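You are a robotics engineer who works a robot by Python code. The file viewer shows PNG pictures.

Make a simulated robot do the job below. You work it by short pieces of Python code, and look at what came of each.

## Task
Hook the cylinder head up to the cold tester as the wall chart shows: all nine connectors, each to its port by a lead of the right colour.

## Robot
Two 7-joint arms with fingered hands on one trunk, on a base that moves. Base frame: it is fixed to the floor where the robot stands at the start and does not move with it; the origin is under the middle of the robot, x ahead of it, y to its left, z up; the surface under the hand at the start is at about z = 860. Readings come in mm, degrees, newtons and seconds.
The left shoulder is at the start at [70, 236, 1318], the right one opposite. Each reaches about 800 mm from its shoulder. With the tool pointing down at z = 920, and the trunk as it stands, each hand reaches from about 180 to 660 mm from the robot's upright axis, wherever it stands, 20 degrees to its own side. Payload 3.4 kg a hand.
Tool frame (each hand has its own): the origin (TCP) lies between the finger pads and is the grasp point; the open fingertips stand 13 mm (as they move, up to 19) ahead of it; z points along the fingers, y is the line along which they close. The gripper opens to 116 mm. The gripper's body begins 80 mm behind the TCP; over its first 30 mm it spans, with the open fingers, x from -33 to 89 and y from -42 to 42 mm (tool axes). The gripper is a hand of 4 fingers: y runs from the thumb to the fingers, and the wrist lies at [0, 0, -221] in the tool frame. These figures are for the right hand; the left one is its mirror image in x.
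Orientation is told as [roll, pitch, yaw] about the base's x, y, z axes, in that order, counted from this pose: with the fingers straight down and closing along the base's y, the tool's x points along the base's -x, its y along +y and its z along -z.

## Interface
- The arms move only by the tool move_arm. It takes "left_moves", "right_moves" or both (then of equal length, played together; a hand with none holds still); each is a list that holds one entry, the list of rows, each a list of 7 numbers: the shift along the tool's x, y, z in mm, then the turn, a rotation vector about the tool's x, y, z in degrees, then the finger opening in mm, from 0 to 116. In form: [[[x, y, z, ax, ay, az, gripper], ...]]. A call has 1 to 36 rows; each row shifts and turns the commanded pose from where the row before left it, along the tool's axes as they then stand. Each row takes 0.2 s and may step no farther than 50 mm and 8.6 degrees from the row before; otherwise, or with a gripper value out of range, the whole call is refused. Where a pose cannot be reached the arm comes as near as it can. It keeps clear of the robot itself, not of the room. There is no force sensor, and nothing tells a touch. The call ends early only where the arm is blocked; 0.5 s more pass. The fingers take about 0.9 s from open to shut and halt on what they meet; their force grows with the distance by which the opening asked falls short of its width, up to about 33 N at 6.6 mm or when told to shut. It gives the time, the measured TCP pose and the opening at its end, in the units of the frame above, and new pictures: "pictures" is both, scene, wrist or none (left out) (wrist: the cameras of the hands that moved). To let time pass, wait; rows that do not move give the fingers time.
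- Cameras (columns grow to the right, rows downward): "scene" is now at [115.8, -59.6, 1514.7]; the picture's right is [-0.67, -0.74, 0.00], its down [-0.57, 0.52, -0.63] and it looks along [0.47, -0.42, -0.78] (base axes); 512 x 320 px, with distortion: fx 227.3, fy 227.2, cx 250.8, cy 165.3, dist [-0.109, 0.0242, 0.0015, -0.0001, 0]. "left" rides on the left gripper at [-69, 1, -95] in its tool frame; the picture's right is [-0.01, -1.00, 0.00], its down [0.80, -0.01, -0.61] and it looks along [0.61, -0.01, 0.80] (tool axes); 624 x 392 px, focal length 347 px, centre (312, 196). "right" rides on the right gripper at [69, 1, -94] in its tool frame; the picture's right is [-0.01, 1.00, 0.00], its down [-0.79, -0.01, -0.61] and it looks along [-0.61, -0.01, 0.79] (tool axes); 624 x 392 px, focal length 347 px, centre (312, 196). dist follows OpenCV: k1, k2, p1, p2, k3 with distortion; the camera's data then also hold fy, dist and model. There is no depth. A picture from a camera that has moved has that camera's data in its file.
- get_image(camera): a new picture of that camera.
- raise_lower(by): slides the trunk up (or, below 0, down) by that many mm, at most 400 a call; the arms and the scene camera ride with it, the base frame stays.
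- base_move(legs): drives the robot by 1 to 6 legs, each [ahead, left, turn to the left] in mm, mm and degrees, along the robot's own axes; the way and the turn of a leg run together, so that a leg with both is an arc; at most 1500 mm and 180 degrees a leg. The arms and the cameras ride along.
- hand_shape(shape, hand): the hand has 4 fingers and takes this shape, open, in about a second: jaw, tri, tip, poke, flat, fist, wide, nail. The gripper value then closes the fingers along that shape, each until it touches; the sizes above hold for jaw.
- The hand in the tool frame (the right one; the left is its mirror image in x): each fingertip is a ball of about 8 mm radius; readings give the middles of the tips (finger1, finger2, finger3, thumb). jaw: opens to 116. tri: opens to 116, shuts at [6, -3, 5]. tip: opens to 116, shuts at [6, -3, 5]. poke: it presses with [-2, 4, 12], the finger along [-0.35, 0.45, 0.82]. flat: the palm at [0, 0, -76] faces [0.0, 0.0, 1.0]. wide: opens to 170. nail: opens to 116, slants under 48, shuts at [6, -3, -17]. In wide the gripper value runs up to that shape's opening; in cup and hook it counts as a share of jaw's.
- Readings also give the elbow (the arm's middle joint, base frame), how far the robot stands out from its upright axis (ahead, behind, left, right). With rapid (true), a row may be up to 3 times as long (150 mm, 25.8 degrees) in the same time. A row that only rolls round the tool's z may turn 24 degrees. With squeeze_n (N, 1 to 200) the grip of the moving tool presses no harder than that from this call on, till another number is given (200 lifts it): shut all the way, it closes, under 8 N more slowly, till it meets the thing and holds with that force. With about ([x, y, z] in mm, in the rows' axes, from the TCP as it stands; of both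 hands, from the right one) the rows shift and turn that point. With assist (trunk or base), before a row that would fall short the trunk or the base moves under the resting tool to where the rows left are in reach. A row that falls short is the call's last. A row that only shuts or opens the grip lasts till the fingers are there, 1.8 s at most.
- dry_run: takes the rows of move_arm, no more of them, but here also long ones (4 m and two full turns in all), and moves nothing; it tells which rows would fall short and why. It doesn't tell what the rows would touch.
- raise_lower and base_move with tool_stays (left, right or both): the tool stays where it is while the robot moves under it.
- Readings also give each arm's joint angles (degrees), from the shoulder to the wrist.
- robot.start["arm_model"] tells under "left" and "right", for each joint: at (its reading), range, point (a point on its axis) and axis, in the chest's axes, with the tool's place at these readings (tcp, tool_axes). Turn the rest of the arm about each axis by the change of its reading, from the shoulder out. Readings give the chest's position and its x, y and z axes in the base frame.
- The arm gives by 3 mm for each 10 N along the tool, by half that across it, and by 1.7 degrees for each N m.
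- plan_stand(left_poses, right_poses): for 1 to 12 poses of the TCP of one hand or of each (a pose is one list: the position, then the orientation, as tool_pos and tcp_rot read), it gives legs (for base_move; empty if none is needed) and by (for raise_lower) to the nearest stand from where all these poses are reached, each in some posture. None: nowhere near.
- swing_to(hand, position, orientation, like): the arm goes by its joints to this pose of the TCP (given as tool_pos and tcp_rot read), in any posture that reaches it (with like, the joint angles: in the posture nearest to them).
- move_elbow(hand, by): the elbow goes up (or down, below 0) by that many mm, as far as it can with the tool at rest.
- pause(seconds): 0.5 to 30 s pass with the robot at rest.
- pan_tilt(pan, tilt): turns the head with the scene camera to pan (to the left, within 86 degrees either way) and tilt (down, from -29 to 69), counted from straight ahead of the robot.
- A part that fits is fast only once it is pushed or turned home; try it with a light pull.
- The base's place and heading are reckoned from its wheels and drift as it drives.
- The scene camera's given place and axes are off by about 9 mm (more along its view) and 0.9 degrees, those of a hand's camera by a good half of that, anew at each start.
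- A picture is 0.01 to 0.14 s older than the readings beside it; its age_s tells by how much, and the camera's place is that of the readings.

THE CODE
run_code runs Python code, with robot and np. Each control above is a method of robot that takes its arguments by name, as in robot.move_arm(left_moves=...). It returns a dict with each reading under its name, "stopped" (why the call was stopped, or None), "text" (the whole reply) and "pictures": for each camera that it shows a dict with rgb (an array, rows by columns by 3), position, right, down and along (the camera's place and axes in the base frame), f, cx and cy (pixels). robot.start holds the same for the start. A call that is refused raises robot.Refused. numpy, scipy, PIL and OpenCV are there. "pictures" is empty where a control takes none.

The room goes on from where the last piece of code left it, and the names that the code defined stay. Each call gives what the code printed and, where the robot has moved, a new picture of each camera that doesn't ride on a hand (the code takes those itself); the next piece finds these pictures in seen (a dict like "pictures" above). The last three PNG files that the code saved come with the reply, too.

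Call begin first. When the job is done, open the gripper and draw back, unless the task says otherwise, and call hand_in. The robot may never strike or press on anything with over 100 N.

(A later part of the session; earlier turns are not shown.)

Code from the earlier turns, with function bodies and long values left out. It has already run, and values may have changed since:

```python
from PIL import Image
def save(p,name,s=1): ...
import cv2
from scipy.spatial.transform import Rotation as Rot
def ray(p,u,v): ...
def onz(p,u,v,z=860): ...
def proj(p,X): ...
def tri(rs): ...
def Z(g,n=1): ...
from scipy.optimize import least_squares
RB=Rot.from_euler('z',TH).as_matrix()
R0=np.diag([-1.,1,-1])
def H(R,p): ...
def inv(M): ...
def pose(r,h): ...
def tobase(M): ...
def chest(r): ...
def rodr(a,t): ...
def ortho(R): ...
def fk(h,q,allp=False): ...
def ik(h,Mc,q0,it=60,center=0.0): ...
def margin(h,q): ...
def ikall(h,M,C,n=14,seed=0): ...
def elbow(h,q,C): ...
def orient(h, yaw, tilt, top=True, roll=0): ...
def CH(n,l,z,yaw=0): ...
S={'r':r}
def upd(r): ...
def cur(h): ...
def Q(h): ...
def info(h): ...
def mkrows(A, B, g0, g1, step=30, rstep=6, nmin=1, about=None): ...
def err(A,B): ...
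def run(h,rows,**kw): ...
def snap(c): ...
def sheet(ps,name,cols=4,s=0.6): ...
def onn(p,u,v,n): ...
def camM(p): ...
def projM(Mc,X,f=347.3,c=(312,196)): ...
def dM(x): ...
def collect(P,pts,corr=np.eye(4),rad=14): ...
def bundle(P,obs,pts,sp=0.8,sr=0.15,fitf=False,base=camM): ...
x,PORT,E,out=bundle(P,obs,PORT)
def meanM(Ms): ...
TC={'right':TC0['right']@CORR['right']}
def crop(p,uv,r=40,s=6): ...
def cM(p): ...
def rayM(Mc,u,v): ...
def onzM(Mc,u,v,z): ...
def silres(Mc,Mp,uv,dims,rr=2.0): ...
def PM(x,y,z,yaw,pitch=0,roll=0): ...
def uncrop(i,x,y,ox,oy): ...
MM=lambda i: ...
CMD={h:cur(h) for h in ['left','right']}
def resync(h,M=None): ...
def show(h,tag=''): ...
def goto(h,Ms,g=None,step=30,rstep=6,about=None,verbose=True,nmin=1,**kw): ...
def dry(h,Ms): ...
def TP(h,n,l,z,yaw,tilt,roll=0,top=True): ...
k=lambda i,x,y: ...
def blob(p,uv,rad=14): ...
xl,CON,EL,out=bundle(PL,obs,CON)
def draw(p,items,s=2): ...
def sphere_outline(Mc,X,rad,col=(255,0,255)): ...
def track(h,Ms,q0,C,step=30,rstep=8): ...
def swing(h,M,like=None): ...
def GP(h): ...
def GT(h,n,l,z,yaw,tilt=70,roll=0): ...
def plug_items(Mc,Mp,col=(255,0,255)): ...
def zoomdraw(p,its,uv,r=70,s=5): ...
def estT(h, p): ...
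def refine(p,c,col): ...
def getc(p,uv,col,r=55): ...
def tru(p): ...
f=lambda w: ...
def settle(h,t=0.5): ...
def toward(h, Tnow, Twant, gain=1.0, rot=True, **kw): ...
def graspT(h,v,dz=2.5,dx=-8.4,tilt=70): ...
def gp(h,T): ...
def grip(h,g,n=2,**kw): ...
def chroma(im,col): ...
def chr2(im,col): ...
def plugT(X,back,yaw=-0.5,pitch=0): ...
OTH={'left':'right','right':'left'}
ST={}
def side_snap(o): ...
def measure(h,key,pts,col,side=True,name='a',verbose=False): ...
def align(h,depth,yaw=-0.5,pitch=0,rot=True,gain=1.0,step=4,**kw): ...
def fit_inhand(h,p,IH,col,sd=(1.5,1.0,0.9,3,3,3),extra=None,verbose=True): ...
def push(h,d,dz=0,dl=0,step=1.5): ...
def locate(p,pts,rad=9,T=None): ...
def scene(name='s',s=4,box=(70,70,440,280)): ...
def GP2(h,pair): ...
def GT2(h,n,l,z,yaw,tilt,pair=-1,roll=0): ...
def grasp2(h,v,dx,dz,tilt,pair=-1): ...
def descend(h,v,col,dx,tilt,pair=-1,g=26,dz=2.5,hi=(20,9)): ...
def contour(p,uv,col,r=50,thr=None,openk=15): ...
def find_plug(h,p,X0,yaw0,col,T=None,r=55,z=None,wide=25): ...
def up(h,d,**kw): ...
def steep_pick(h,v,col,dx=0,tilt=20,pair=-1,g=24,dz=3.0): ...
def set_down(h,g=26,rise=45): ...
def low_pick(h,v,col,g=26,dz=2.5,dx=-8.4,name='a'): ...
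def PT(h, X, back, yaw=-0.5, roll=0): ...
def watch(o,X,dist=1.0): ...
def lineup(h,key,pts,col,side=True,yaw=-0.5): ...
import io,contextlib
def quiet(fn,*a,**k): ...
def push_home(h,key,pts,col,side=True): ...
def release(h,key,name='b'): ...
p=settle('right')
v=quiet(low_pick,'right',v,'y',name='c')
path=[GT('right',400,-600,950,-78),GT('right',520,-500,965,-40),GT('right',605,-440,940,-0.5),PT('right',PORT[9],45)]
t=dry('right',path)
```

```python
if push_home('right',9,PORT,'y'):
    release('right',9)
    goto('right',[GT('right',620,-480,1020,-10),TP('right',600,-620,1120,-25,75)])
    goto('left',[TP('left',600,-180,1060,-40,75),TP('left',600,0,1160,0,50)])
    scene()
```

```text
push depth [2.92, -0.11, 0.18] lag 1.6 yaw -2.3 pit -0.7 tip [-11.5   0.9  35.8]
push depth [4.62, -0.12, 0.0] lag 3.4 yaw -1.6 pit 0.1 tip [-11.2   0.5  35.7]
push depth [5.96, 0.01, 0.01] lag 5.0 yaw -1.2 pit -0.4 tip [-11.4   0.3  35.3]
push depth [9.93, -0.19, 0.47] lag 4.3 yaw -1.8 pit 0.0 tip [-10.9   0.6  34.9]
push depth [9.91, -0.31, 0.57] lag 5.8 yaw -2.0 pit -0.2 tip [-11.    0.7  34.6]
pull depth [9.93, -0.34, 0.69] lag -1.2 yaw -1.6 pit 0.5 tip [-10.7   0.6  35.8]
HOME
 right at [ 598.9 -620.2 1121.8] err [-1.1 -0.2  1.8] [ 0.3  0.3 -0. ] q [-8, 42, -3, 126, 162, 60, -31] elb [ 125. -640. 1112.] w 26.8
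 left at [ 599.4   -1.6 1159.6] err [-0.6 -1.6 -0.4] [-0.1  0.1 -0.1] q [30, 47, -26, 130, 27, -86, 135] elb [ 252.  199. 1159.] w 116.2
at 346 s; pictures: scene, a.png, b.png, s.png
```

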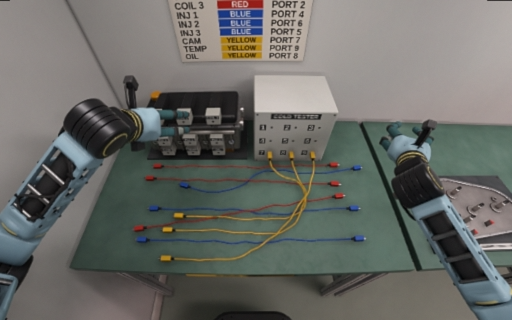

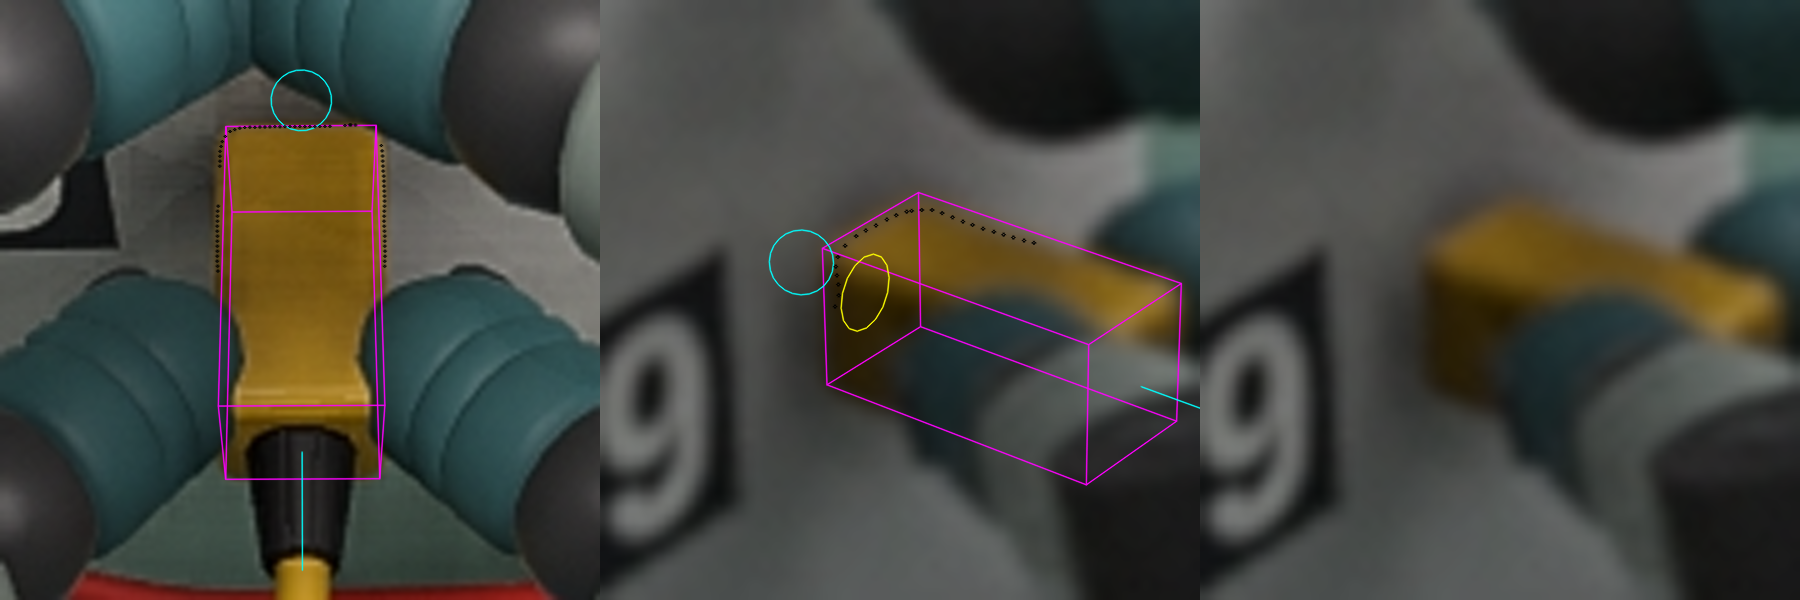

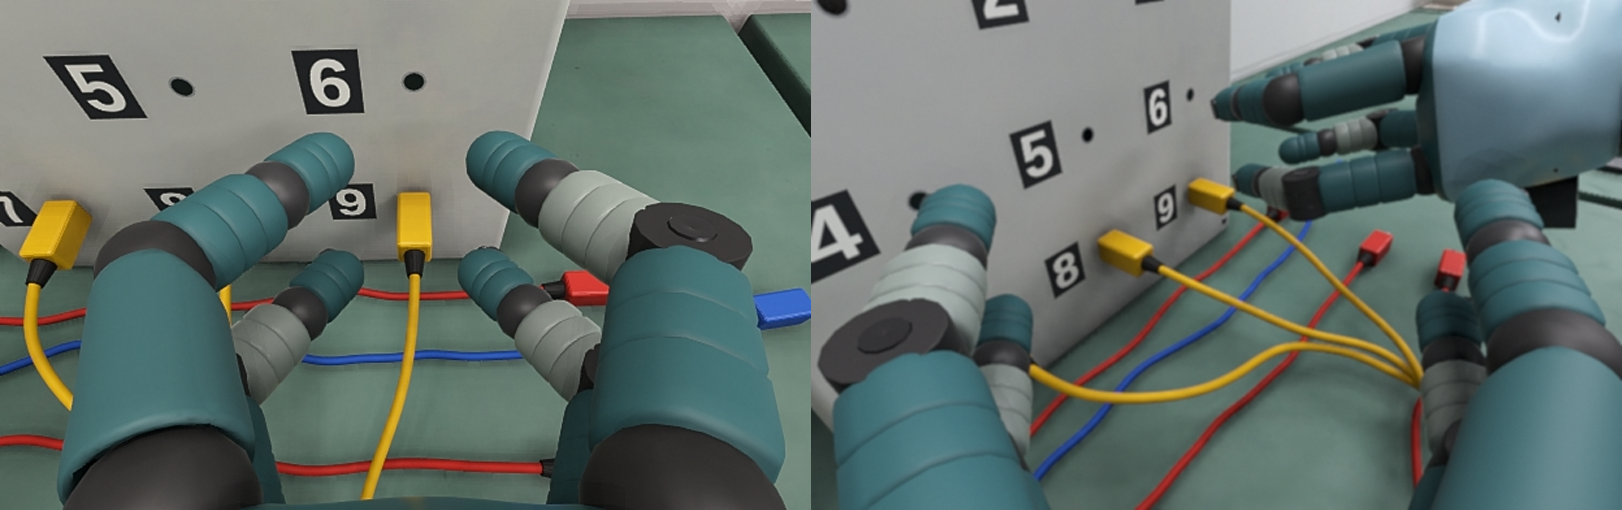

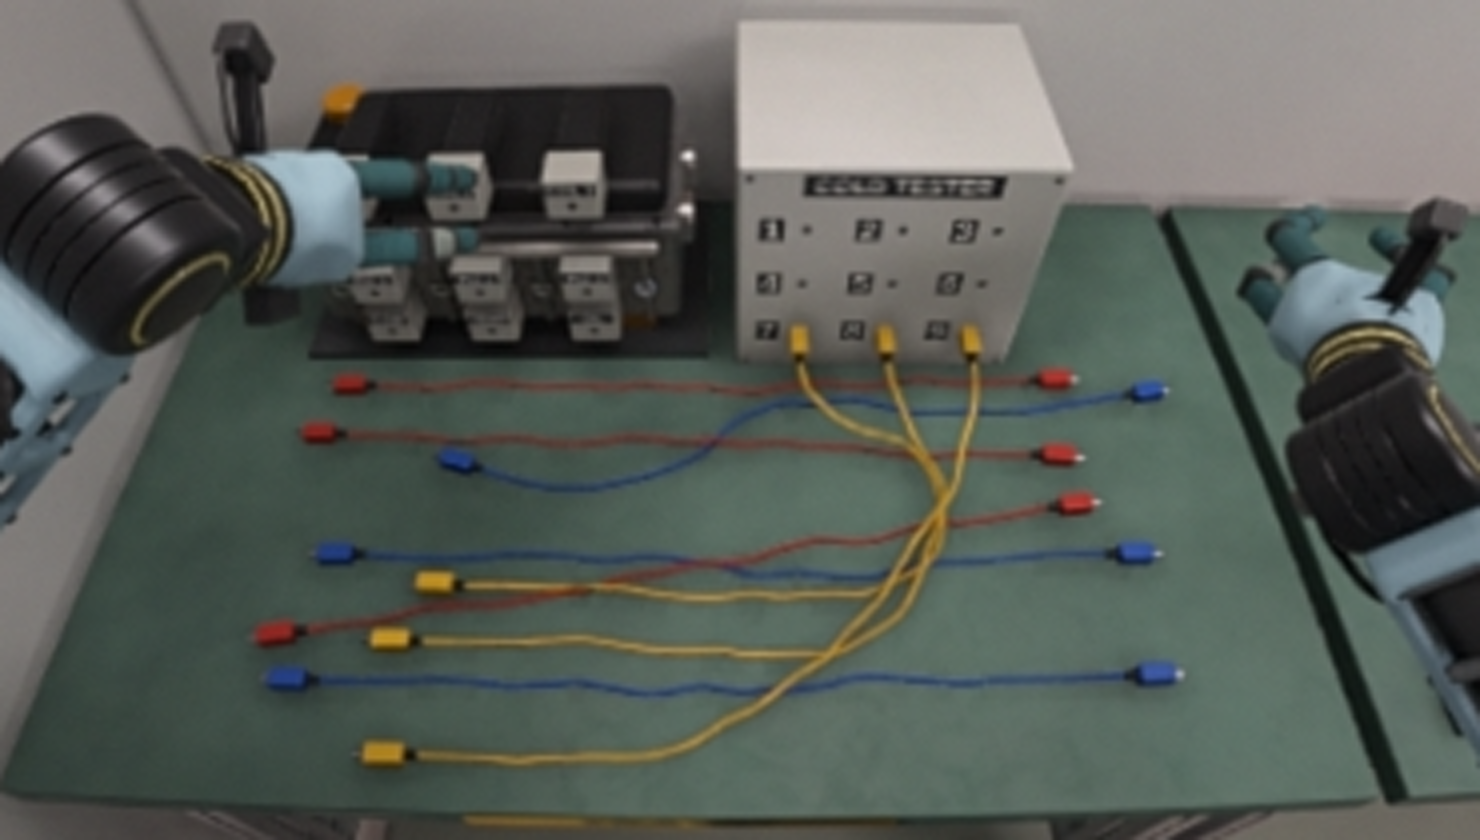

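```python
OO=np.zeros(3)
def pose(r,h):
    R=Rot.from_euler('xyz',r[h+'_tcp_rot'],degrees=True).as_matrix()@R0
    return H(RB.T@R,RB.T@(np.array(r[h+'_tool_pos'])-OO))
def tobase(M):
    R=RB@M[:3,:3]; return [float(v) for v in RB@M[:3,3]+OO],[float(v) for v in Rot.from_matrix(R@R0.T).as_euler('xyz',degrees=True)]
def chest(r):
    return H(RB.T@np.array(r['chest axes']).T,RB.T@(np.array(r['chest position'])-OO))
def snap(c):
    r=robot.get_image(camera=c);S['r']=r
    p=dict(r['pictures'][c])
    p['position']=np.array(p['position'])-OO
    for k in ['position','right','down','along']: p[k]=RB.T@np.array(p[k])
    p['cam']=c
    if c!='scene': p['tool']=cur(c); p['q']=Q(c)
    return p
def bmove(ahead,left,turn=0):
    upd(robot.base_move(legs=[[ahead,left,turn]]));upd(robot.pause(seconds=0.6))
    for h in CMD: resync(h)
    C=chest(S['r']);print('chest',C[:3,3],'yaw',np.degrees(np.arctan2(C[1,0],C[0,0])).round(1))
def trunk(by):
    upd(robot.raise_lower(by=by));upd(robot.pause(seconds=0.6))
    for h in CMD: resync(h)
    print('chest',chest(S['r'])[:3,3])
goto('right',TP('right',600,-560,1130,-15,75))
bmove(0,-175)
C=chest(S['r'])
M2=TP('left',620,-25,1100,25,85)
print(dry('left',M2))
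goto('left',M2,g=30)
q=Q('left');ql=q.copy();ql[4]+=180;ql[5]*=-1;ql[6]-=180;print(ql)
```

```text
right at [ 597.2 -571.6 1128.5] err [ -2.8 -11.6  -1.5] [-0.4 -0.3 -2.9] q [-7, 47, -9, 130, 164, 60, -27] elb [ 136. -658. 1125.] w 26.8
chest [  64.2 -396.  1318.9] yaw -0.2
every row is in reach
 left at [ 619.2  -25.4 1099.4] err [-0.8 -0.4 -0.6] [-0.3 -0.  -0.3] q [-6, 34, -10, 117, -42, -50, 162] elb [ 131.  -16. 1087.] w 28.5
[ -6.5  34.1 -10.3 116.8 138.2  50.2 -17.9]
at 352 s; pictures: scene
```

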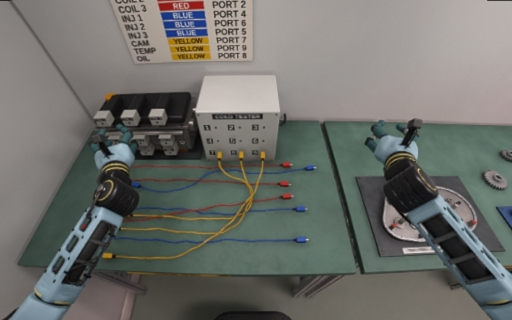

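```python
swing('left',M2,ql)
trunk(-55)
goto('left',TP('left',640,-10,1040,5,80),g=116)
def register(h,pts,rad=30,apply=True):
    global RB,OO
    p=settle(h);Mc=p['T']@TC[h];sh=np.zeros(2);ob=[]
    cand=[]
    for kk,X in pts.items():
        if kk in ST['used'] or (X-Mc[:3,3])@Mc[:3,2]<30: continue
        uv=projM(Mc,X)[0];b=blob(p,uv,rad)
        if b is not None: cand.append((kk,X,b[0]+.5,b[0]+.5-uv))
    X=np.array([c[1] for c in cand]);UV=np.array([c[2] for c in cand]);c0=np.r_[chest(S['r'])[:2,3],0]
    Dm=lambda w:H(np.eye(3),c0)@PM(w[0],w[1],w[2],w[3])@H(np.eye(3),-c0)
    f=lambda w:np.r_[((projM(Dm(w)@Mc,X)-UV)/0.4).ravel(),w[0]/10,w[1]/10,w[2]/1.0,w[3]/0.5]
    s=least_squares(f,np.zeros(4),loss='cauchy',f_scale=6);s=least_squares(f,s.x,loss='cauchy',f_scale=1.5);w=s.x.copy()
    rs=np.linalg.norm(projM(Dm(w)@Mc,X)-UV,axis=1)
    print('register',[c[0] for c in cand],'w',w.round(2).tolist(),'res',rs.round(1).tolist(),'shift at holes',(Dm(w)@np.r_[X.mean(0),1])[:3]-X.mean(0))
    if apply and (rs<1.2).sum()>=3:
        w[2]=0;D=Dm(w)   # new T coords = D @ old
        RBn=RB@D[:3,:3].T;OO=OO-RBn@D[:3,3];RB=RBn
        for k in CMD: CMD[k]=D@CMD[k]
    return p
p=register('left',CON);save(p,'a',1.5)
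p=register('left',CON,8,False)
```

```text
swing left at [ 618.9  -24.9 1099.9] err [-1.1  0.1 -0.1] [-0.2  0.1  0.1] q [-6, 34, -10, 117, 138, 51, -18] elb [ 133.  -13. 1088.] w 29.3
chest [  61.2 -396.3 1262.8]
 left at [ 639.1  -10.7 1040. ] err [-0.9 -0.7  0. ] [ 0.2  0.  -0.1] q [-10, 56, -6, 113, 161, 29, -16] elb [ 131.   69. 1104.] w 115.7
Traceback (most recent call last):
  File "code32", line 4, in settle
    upd(robot.pause(seconds=t));p=snap(h);p['cmd']=CMD[h].copy()
                                  ~~~~^^^
  File "code55", line 16, in snap
    if c!='scene': p['tool']=cur(c); p['q']=Q(c)
                             ~~~^^^
  File "code9", line 7, in cur
    def cur(h): return pose(S['r'],h)
                       ~~~~^^^^^^^^^^
  File "code55", line 4, in pose
    R=Rot.from_euler('xyz',r[h+'_tcp_rot'],degrees=True).as_matrix()@R0
                           ~^^^^^^^^^^^^^^
KeyError: 'left_tcp_rot'
at 360 s; pictures: scene
```

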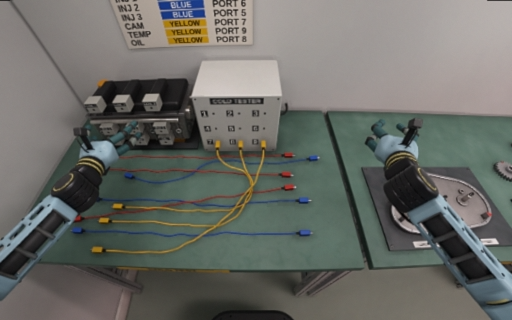

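```python
def snap(c):
    r=robot.get_image(camera=c)
    p=dict(r['pictures'][c])
    p['position']=np.array(p['position'])-OO
    for k in ['position','right','down','along']: p[k]=RB.T@np.array(p[k])
    p['cam']=c
    if c!='scene': p['tool']=cur(c); p['q']=Q(c)
    return p
p=register('left',CON);save(p,'a',1.5)
p=register('left',CON,8,False)
print(dry('left',[TP('left',590,0,1000,60,55),GT2('left',603,5,915,80,35),GT2('left',603,5,870,80,35),GT2('left',585,115,874,90,35)]))
```

```text
register ['C1', 'C2', 'C3', 'CAM', 'I1', 'I2', 'I3', 'OIL', 'TEMP'] w [-1.48, -1.79, -0.41, -0.03] res [0.1, 0.3, 0.2, 0.2, 0.1, 0.1, 0.1, 0.2, 0.1] shift at holes [-1.3 -2.1 -0.4]
register ['C1', 'C2', 'C3', 'CAM', 'I1', 'I2', 'I3', 'OIL', 'TEMP'] w [0.02, -0.04, -0.41, 0.0] res [0.1, 0.3, 0.2, 0.1, 0.1, 0.1, 0.1, 0.2, 0.1] shift at holes [ 0.  -0.  -0.4]
every row is in reach
at 361 s; pictures: scene, a.png
```

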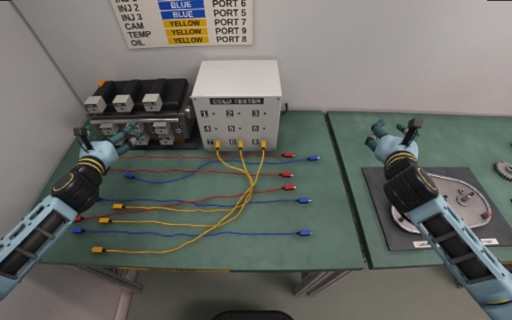

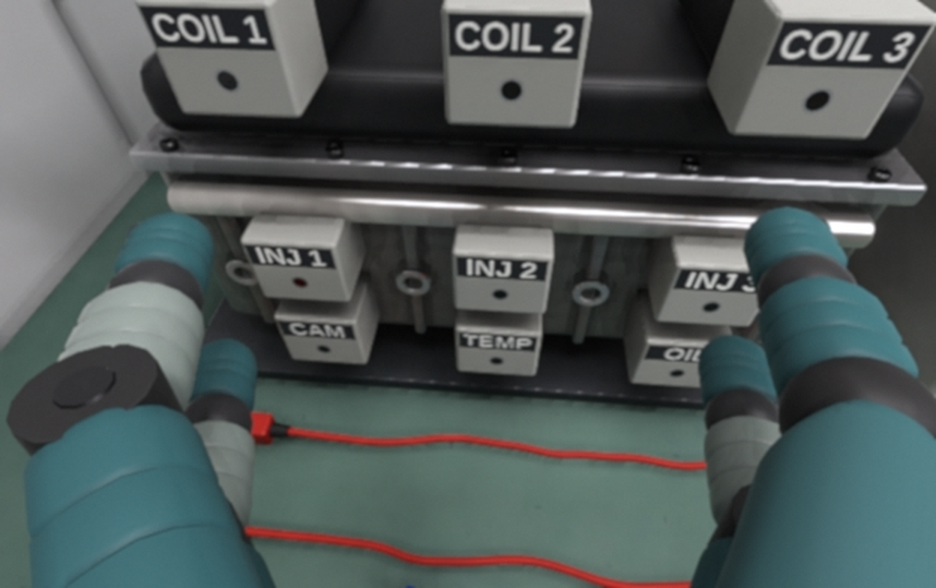

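```python
goto('left',[TP('left',590,0,1000,60,55),GT2('left',603,5,915,80,35)],g=36)
p=settle('left');v,im=find_plug('left',p,[605,5],75,'b');save(p,'a',1.5);Image.fromarray(im).save('b.png')
```

```text
left at [604.2  16.6 928.2] err [-1.1 -1.5 -1. ] [ 0.4 -0.1  0.1] q [29, -1, 11, 80, 140, 94, -28] elb [ 290. -162. 1036.] w 34.3
plug [609.22, 4.79, 867.0, 72.56] swell -0.18 med res 0.04 n 85 outl 0
at 366 s; pictures: scene, a.png, b.png
```

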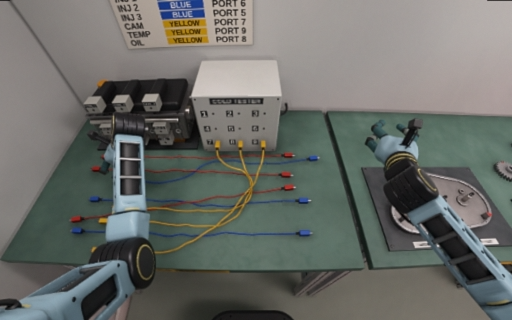

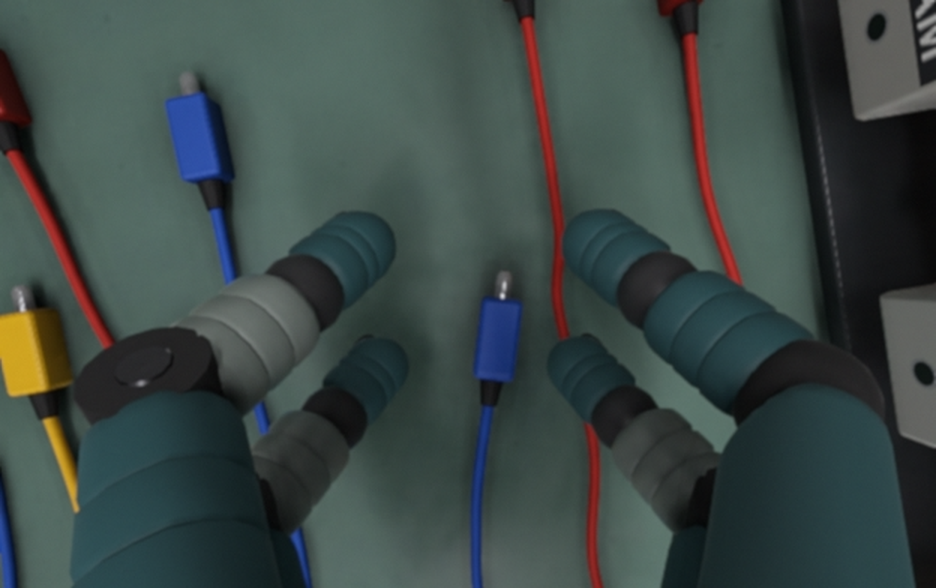

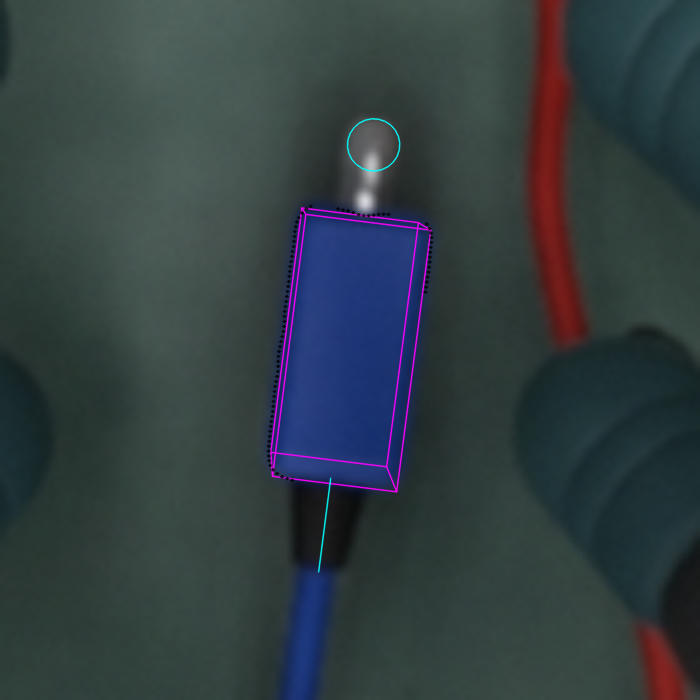

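```python
import inspect
def contour(p,uv,col,r=50,thr=None,openk=15):
    s=4;im=crop(p,uv,r,s);c=chroma(im,col)
    if thr is None: thr={'r':0.15,'b':0.13,'y':0.17}[col]
    m=(c>thr).astype(np.uint8)
    if openk: m=cv2.morphologyEx(m,cv2.MORPH_OPEN,cv2.getStructuringElement(cv2.MORPH_ELLIPSE,(openk,openk)))
    n,lab,st,cen=cv2.connectedComponentsWithStats(m)
    if n<2: return None
    dt=cv2.distanceTransform(m,cv2.DIST_L2,3);yy,xx=np.mgrid[:m.shape[0],:m.shape[1]]
    j=np.argmax((dt-0.12*np.hypot(xx-r*s,yy-r*s)-1e3*(m==0)).ravel());i=lab.ravel()[j]
    mm=(lab==i).astype(np.uint8)
    kk=int(dt.ravel()[j]*0.9)|1
    core=cv2.morphologyEx(mm,cv2.MORPH_OPEN,cv2.getStructuringElement(cv2.MORPH_ELLIPSE,(kk,kk)))
    n2,lab2,st2,cen2=cv2.connectedComponentsWithStats(core);i2=lab2.ravel()[j]
    near=cv2.dilate((lab2==i2).astype(np.uint8),np.ones((13,13),np.uint8))
    cs=max(cv2.findContours(mm,cv2.RETR_EXTERNAL,cv2.CHAIN_APPROX_NONE)[0],key=len)[:,0,:][::4]
    outside=(cv2.dilate(mm,np.ones((13,13),np.uint8))==0).astype(np.float32)
    ob=cv2.blur(im.astype(np.float32)*outside[...,None],(21,21))/(cv2.blur(outside,(21,21))+1e-6)[...,None]
    o=ob[cs[:,1],cs[:,0]];g=o.mean(1)
    teal=(o[:,0]<0.70*o[:,2])&((o[:,2]>0.93*o[:,1]))
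    green=(o[:,1]>1.13*o[:,0])&(o[:,1]>1.03*o[:,2])
    other=(o[:,0]>1.6*o[:,2])|(o[:,2]>1.4*o[:,1])
    g0=48 if p['cam']=='right' else 32
    keep=((g>g0)|(green&(g>22)))&~teal&~other&(cs.min(1)>2)&(cs.max(1)<2*r*s-3)&(near[cs[:,1],cs[:,0]]>0)
    off=np.array([int(round(uv[0]))-r,int(round(uv[1]))-r])
    S['cen']=(np.array(cen2[i2])+.5)/s+off
    return (cs[keep]+0.5)/s+off
v,im=find_plug('left',p,[605,5],75,'b')
v=steep_pick('left',v,'b',-4,35,g=22)
zc=S['zc_left'];sheet([crop(q,(322,220),(110,110),2) for q in S['pk']],'a',2,1)
```

```text
plug [609.3, 4.89, 867.0, 72.76] swell -0.13 med res 0.05 n 143 outl 0
plug [608.8, 5.34, 867.0, 72.74] swell -0.05 med res 0.06 n 164 outl 0
plug [609.37, 6.42, 867.0, 72.72] swell -0.14 med res 0.06 n 138 outl 0
plug [609.18, 6.04, 867.0, 72.65] swell -0.14 med res 0.07 n 136 outl 0
left over [-0.3  0.1 -0.8]
 left at [610.7  14.  885.5] err [-1.3 -0.5  0.8] [0.3 0.1 0.3] q [26, -1, 12, 78, 144, 85, -30] elb [ 276. -162. 1028.] w 20.8
grip 17 16.9 [[-19.0, 16.0, 4.0], [18.8, 16.3, 5.1], [18.5, -17.2, 5.0], [-19.2, -17.1, 5.2]]
grip 9 11.0 [[-18.9, 4.0, 1.1], [18.9, 12.7, 3.1], [19.1, -12.3, 3.6], [-19.3, -7.4, 2.1]]
at 373 s; pictures: scene, a.png
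```

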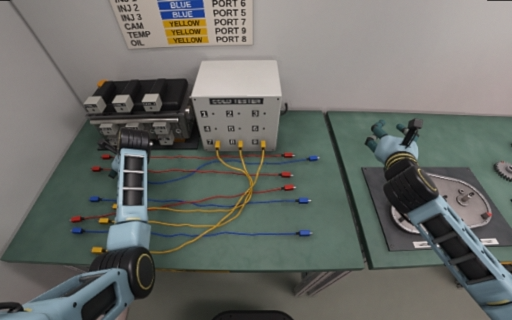

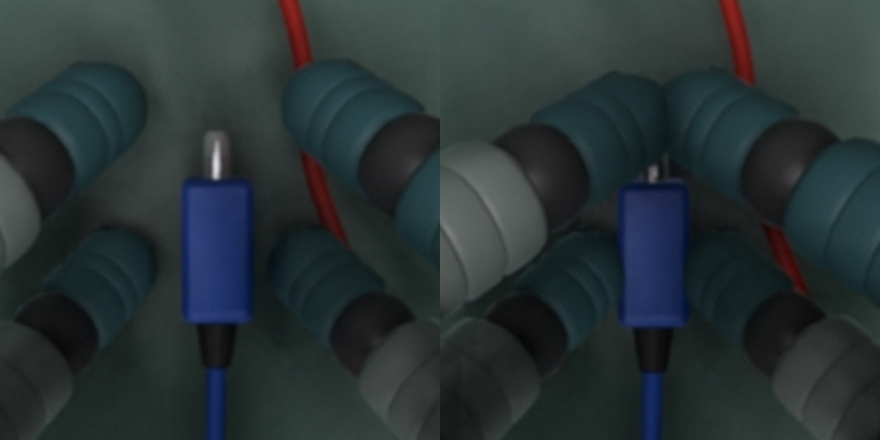

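```python
up('left',4,step=3,verbose=False)
goto('left',[GT('left',595,40,zc+4,85,35),GT('left',583,94,zc+4,90,35)],step=10)
set_down('left')
p=settle('left');vb1,im=find_plug('left',p,[583,98],90,'b')
goto('left',GT2('left',490,0,912,90,35),g=40)
p=settle('left');v,im=find_plug('left',p,[490,0],90,'y');save(p,'a',2);scene(box=(30,50,400,280))
```

```text
left at [581.6 106.7 889.4] err [-1.4  0.   0.7] [ 0.4  0.1 -0.3] q [32, 5, 20, 69, 141, 86, -23] elb [ 296. -126. 1046.] w 9.3
grip 26 25.7 [[-19.4, 21.3, 4.8], [19.6, 20.5, 5.0], [18.6, -19.6, 3.3], [-19.2, -20.8, 4.9]]
plug [580.61, 97.09, 867.0, 92.92] swell 0.06 med res 0.07 n 134 outl 1
 left at [490.1  11.5 924.7] err [ 0.1 -1.8 -1.5] [0.4 0.1 0.2] q [12, -10, 15, 106, 133, 100, -29] elb [ 216. -199. 1004.] w 39.1
plug [495.9, 3.24, 867.0, 88.47] swell -0.18 med res 0.04 n 143 outl 0
at 382 s; pictures: scene, a.png, s.png
```

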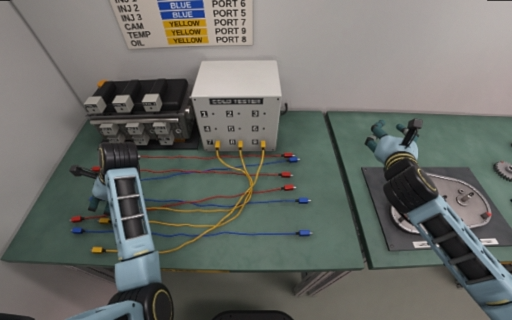

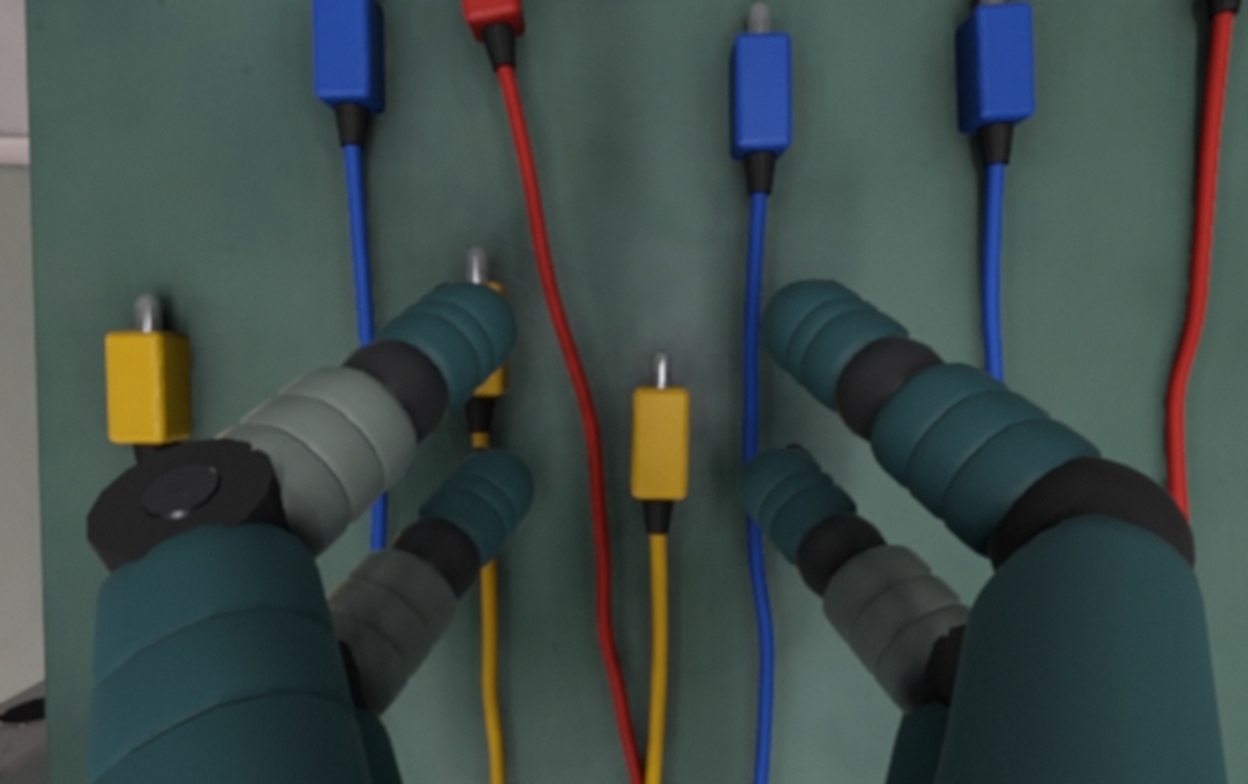

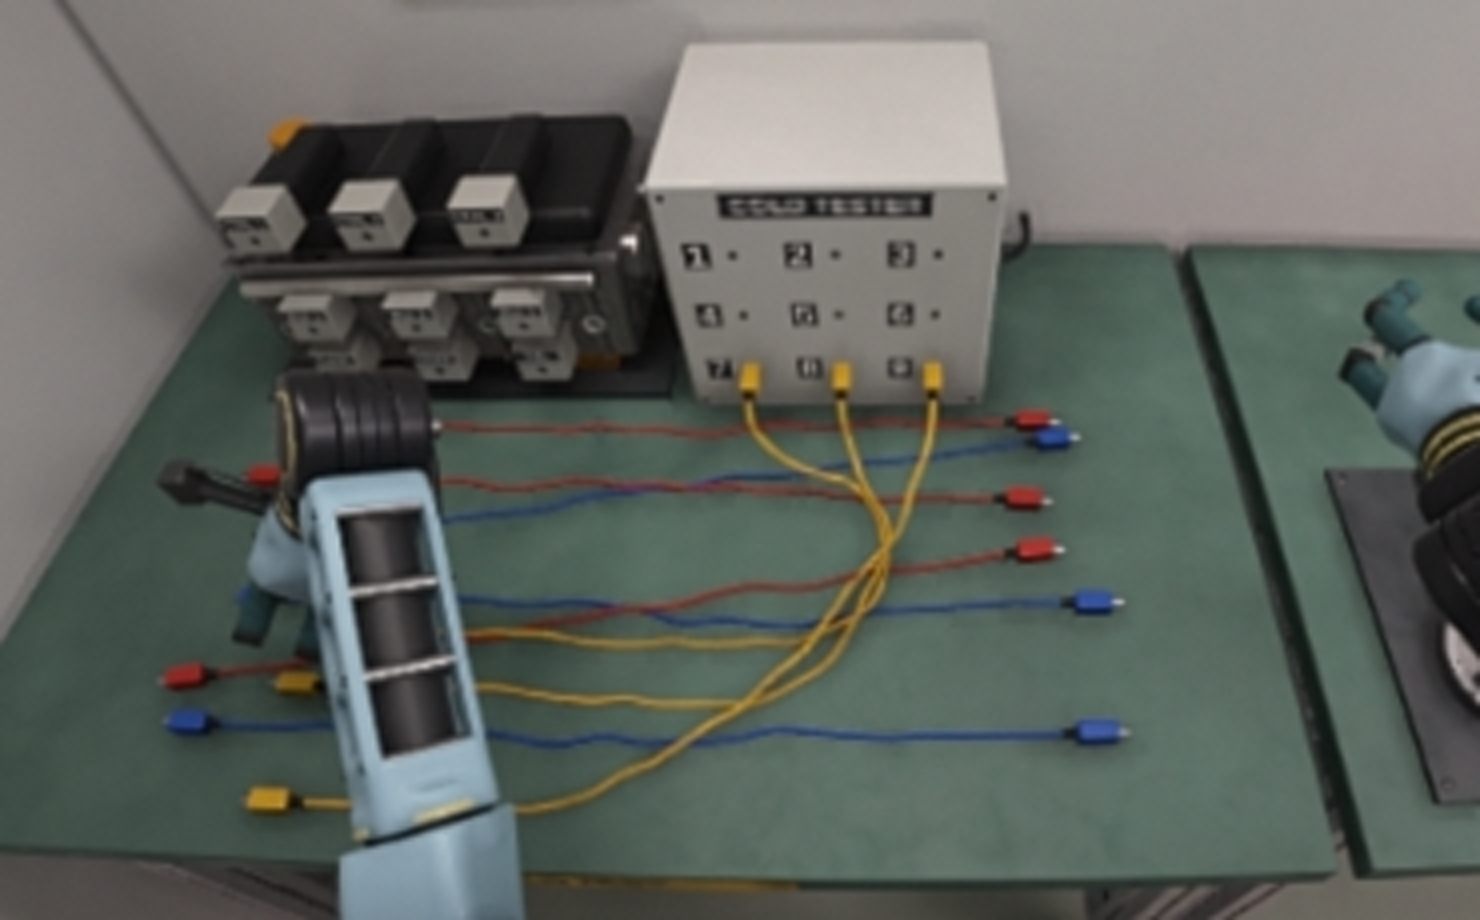

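```python
v,p=descend('left',v,'y',7,35,-1,20,4.2)
grip('left',9);p2=settle('left');S['zc_left']=gp('left',CMD['left'])[2]
up('left',20,step=5,verbose=False);p3=settle('left')
sheet([crop(q,(322,230),(90,110),3) for q in (p,p2,p3)],'a',3,1)
```

```text
plug [495.83, 2.69, 867.0, 88.17] swell -0.04 med res 0.04 n 157 outl 10
plug [497.01, 3.23, 867.0, 88.38] swell -0.17 med res 0.05 n 137 outl 2
plug [495.96, 2.64, 867.0, 88.18] swell -0.1 med res 0.09 n 139 outl 11
left over [ 1.7 -0.4 -0.1]
plug [495.27, 2.92, 867.0, 88.45] swell -0.09 med res 0.05 n 177 outl 12
left over [-0.3  0.1 -0.6]
 left at [495.2  22.3 885.4] err [-1.2 -1.5  0.9] [ 0.2  0.1 -0.2] q [11, -9, 17, 100, 136, 93, -27] elb [ 208. -194. 1003.] w 20.1
grip 9 8.7 [[-19.2, 12.6, 5.0], [18.6, 14.0, 5.2], [18.6, -14.1, 6.3], [-19.0, -12.4, 4.5]]
at 392 s; pictures: scene, a.png
```

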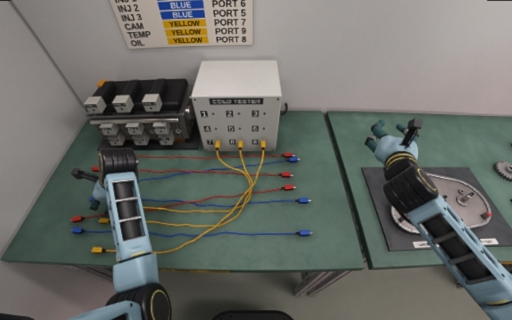

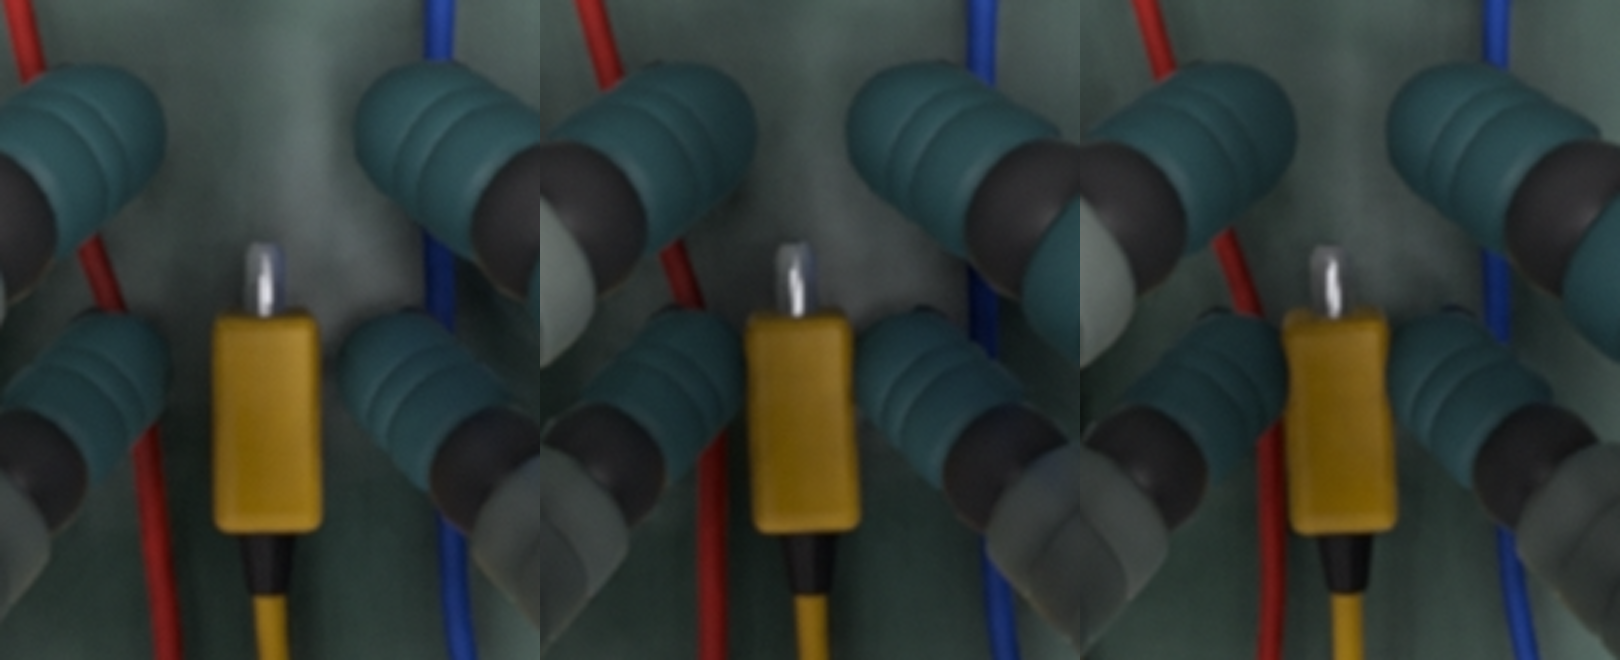

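```python
zc=S['zc_left']
goto('left',GT('left',552,18,zc+20,80,35),step=10);p4=settle('left')
set_down('left')
goto('left',GT('left',549,3,912,80,70),g=36)
p=settle('left');v,im=find_plug('left',p,[551,11],80,'y');save(p,'a',2);save(p4,'b',1.5)
```

```text
left at [553.4  32.  903.6] err [-0.8  1.5 -0.9] [0.2 0.  0.3] q [19, -5, 16, 92, 139, 91, -32] elb [ 247. -173. 1013.] w 9.7
grip 26 25.7 [[-19.1, 22.0, 5.0], [18.7, 21.7, 4.2], [18.5, -21.3, 6.0], [-18.6, -20.8, 4.6]]
 left at [547.4   2.4 930.2] err [-1.9 -2.4 -1.4] [ 0.3 -0.1  0.2] q [10, -3, -3, 86, 108, 86, -8] elb [ 208. -179. 1001.] w 35.1
plug [548.7, 11.81, 867.0, 81.83] swell -0.13 med res 0.05 n 149 outl 21
at 400 s; pictures: scene, a.png, b.png
```

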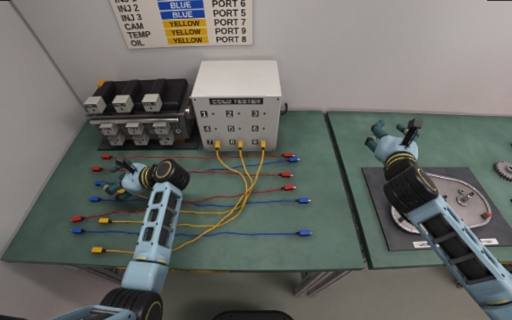

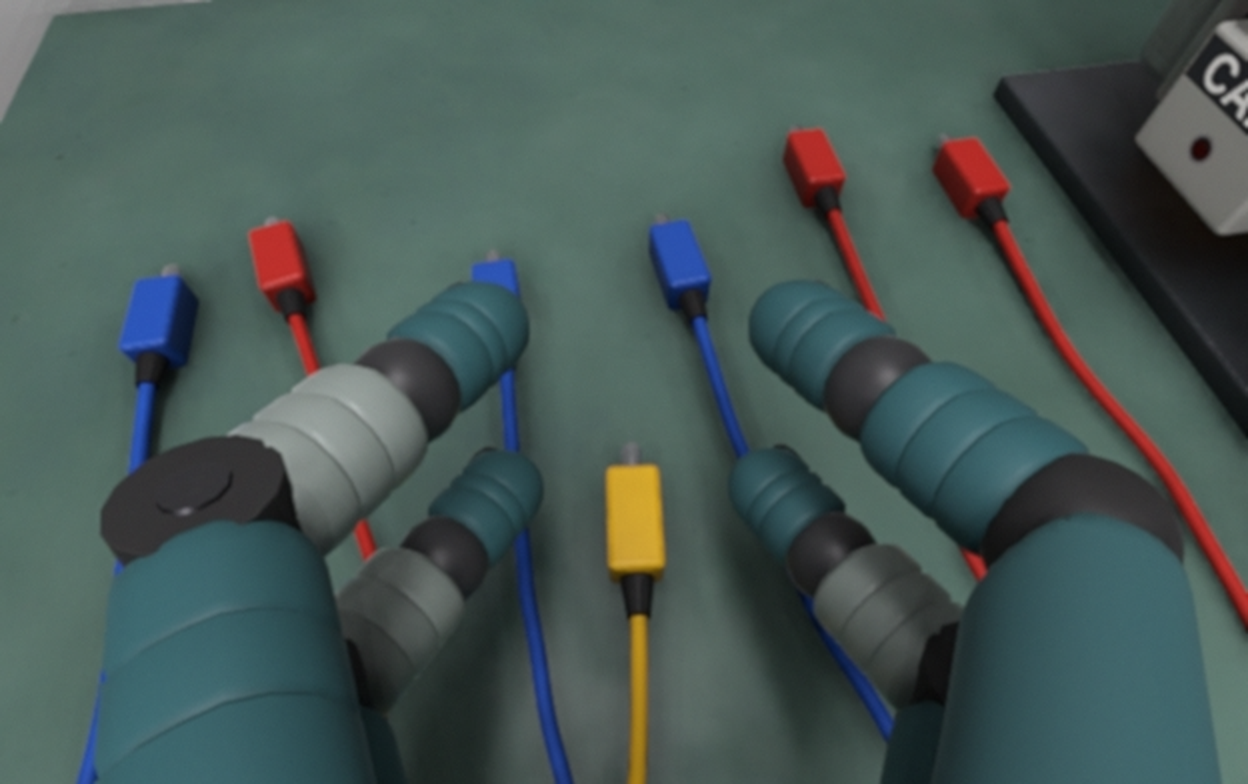

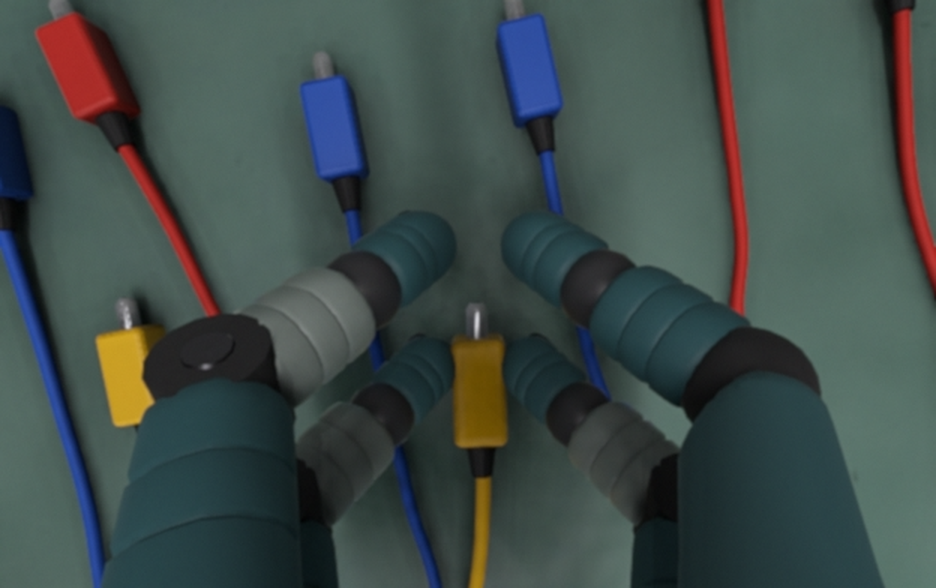

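```python
v=low_pick('left',v,'y',g=24)
path=[GT('left',555,10,935,75),GT('left',590,50,945,35),PT('left',CON['CAM'],50,0)]
print(dry('left',path))
C=chest(S['r'])
for M in [TP('right',560,-100,970,55,92),TP('right',580,-150,980,60,92),TP('right',560,-180,980,55,92)]:
    print([(q.round().astype(int).tolist(),round(margin('right',q))) for q in ikall('right',M,C,16)[:3]])
    print(dry('right',[TP('right',620,-560,1060,0,92),TP('right',590,-350,1030,35,95),M]))
print(cur('right')[:3,3],Q('right'))
```

```text
plug [548.99, 12.27, 867.0, 82.0] swell -0.17 med res 0.04 n 161 outl 13
plug [549.98, 11.99, 867.0, 81.98] swell -0.18 med res 0.05 n 165 outl 9
plug [549.97, 11.77, 867.0, 81.94] swell -0.2 med res 0.04 n 171 outl 9
left over [-0.3 -1.1  0.9]
plug [549.65, 12.09, 867.0, 82.0] swell -0.17 med res 0.04 n 171 outl 10
left over [-0.1 -0.1 -0.4]
 left at [548.4   5.3 889.2] err [ 0.  -0.6 -0.2] [ 0.6 -0.2 -0. ] q [12, -3, -3, 76, 108, 86, 1] elb [ 216. -178. 1004.] w 24.4
grip 17 18.4 [[-18.4, 16.0, 5.0], [19.1, 17.4, 5.1], [18.5, -16.7, 4.9], [-19.1, -17.4, 3.8]]
grip 8 11.6 [[-18.4, 3.8, -0.7], [18.7, 11.9, 3.6], [18.9, -12.3, 5.5], [-19.7, -7.9, 1.2]]
plug [548.63, 11.73, 867.0, 83.6] swell -0.2 med res 0.14 n 116 outl 36
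IH0 [19.1  1.  13.3] [-0.338, 0.022, 0.941]
inhand d [0.42, 0.36, -0.62, 1.64, 0.21, -1.4, -0.16, -0.5] med 0.02 n 63 outl 0 tip [11.5  1.2 36.5]
every row is in reach
[([45, -16, -90, 45, -99, -25, -120], 7), ([36, -17, -72, 45, 52, 18, 69], 6)]
right hand would fall short: row 10, 11, 12, 13 (row 10: the arm would meet the other arm; short by 11.0 mm and 1.0 degrees; the last pose is in reach with the trunk moved by -100.0 mm; with assist the robot looks for a place from which the rows are in reach)
[([52, -3, -94, 56, -105, -24, -107], 20), ([43, -4, -78, 56, 48, 16, 85], 19), ([30, -9, -56, 56, -23, 14, 133], 14)]
right hand would fall short: row 10, 11, 12 (row 10: the arm would meet the other arm; short by 5.0 mm and 1.0 degrees; the last pose is in reach with the trunk moved by -100.0 mm; with assist the robot looks for a place from which the rows are in reach)
[([39, 4, -80, 71, -96, -18, -133], 27), ([29, 1, -66, 71, 57, 9, 60], 24), ([12, -12, -39, 71, 103, -15, -14], 11)]
right hand would fall short: row 10, 11 (row 10: the arm would meet the other arm; short by 24.0 mm and 3.0 degrees; the last pose is in reach with the trunk moved by -100.0 mm; with assist the robot looks for a place from which the rows are in reach)
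[ 596.5 -746.  1073.9] [ -7.   47.3  -8.9 129.7 163.6  59.2 -27.4]
at 411 s; pictures: scene, a.png
```

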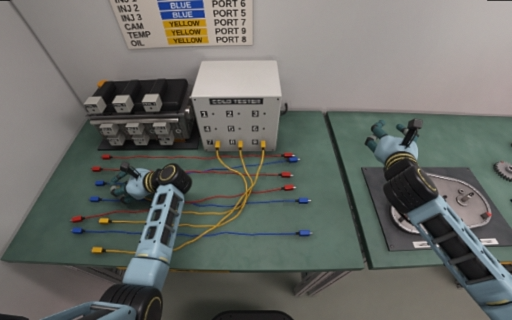

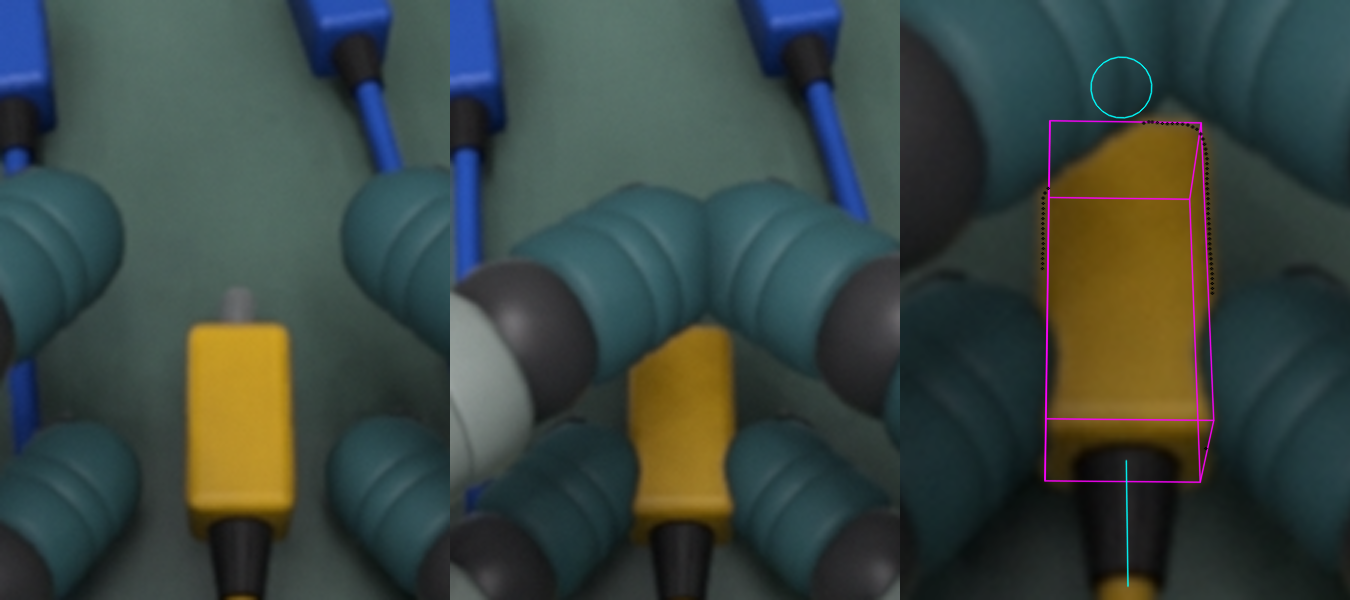

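```python
goto('left',path,step=20,rstep=5)
resync('right')
wp=[TP('right',620,-560,1060,0,92),TP('right',590,-350,1030,35,95),TP('right',585,-135,975,60,92)]
t=dry('right',wp);print(t)
if 'every' in t:
    goto('right',wp,g=116)
    measure('left','CAM',CON,'y',True,'a');save(ST['p'],'b',1.5);save(snap('right'),'c',1.5)
```

```text
left at [636.   72.9 934. ] err [-1.3 -1.1 -0.6] [ 0.3 -0.   0.2] q [-7, 60, -12, 88, 164, 4, -11] elb [ 144.   74. 1121.] w 11.5
right hand would fall short: row 12 (row 12: the arm would meet the robot's body; short by 55.0 mm and 6.0 degrees; another posture of the arm reaches the last pose; with assist the robot looks for a place from which the rows are in reach)
at 416 s; pictures: scene
```

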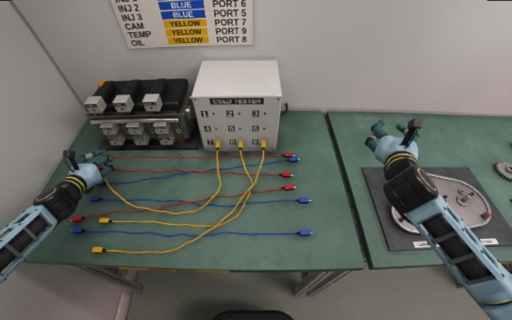

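```python
goto('left',H(np.eye(3),[-15,0,15])@CMD['left'])
r=upd(robot.base_move(legs=[[0,120,0]],tool_stays='left'));print([l for l in r['text'].split('\n') if l.split(':')[0] not in r])
upd(robot.pause(seconds=0.6))
for h in CMD: resync(h);show(h)
print(chest(S['r'])[:3,3])
print(dry('left',[PT('left',CON['CAM'],50,0),PT('left',CON['CAM'],-15,0)]))
wp=[TP('right',620,-500,1060,0,92),TP('right',590,-300,1030,35,95),TP('right',595,-80,972,57,92)]
t=dry('right',wp);print(t)
```

```text
left at [620.5  73.7 949.3] err [-1.7 -0.3 -0.3] [ 0.3 -0.   0.2] q [-15, 64, -7, 94, 157, 6, -2] elb [ 129.   83. 1134.] w 11.4
[]
 left at [621.1  69.2 950.6] err [0. 0. 0.] [0. 0. 0.] q [-6, 60, -22, 108, 158, 27, -6] elb [ 147.  188. 1112.] w 11.8
 right at [ 596.1 -631.2 1073.1] err [0. 0. 0.] [0. 0. 0.] q [-7, 47, -9, 130, 164, 59, -28] elb [ 132. -709. 1072.] w 26.8
[  61.  -281.4 1262.2]
every row is in reach
every row is in reach
at 421 s; pictures: scene
```

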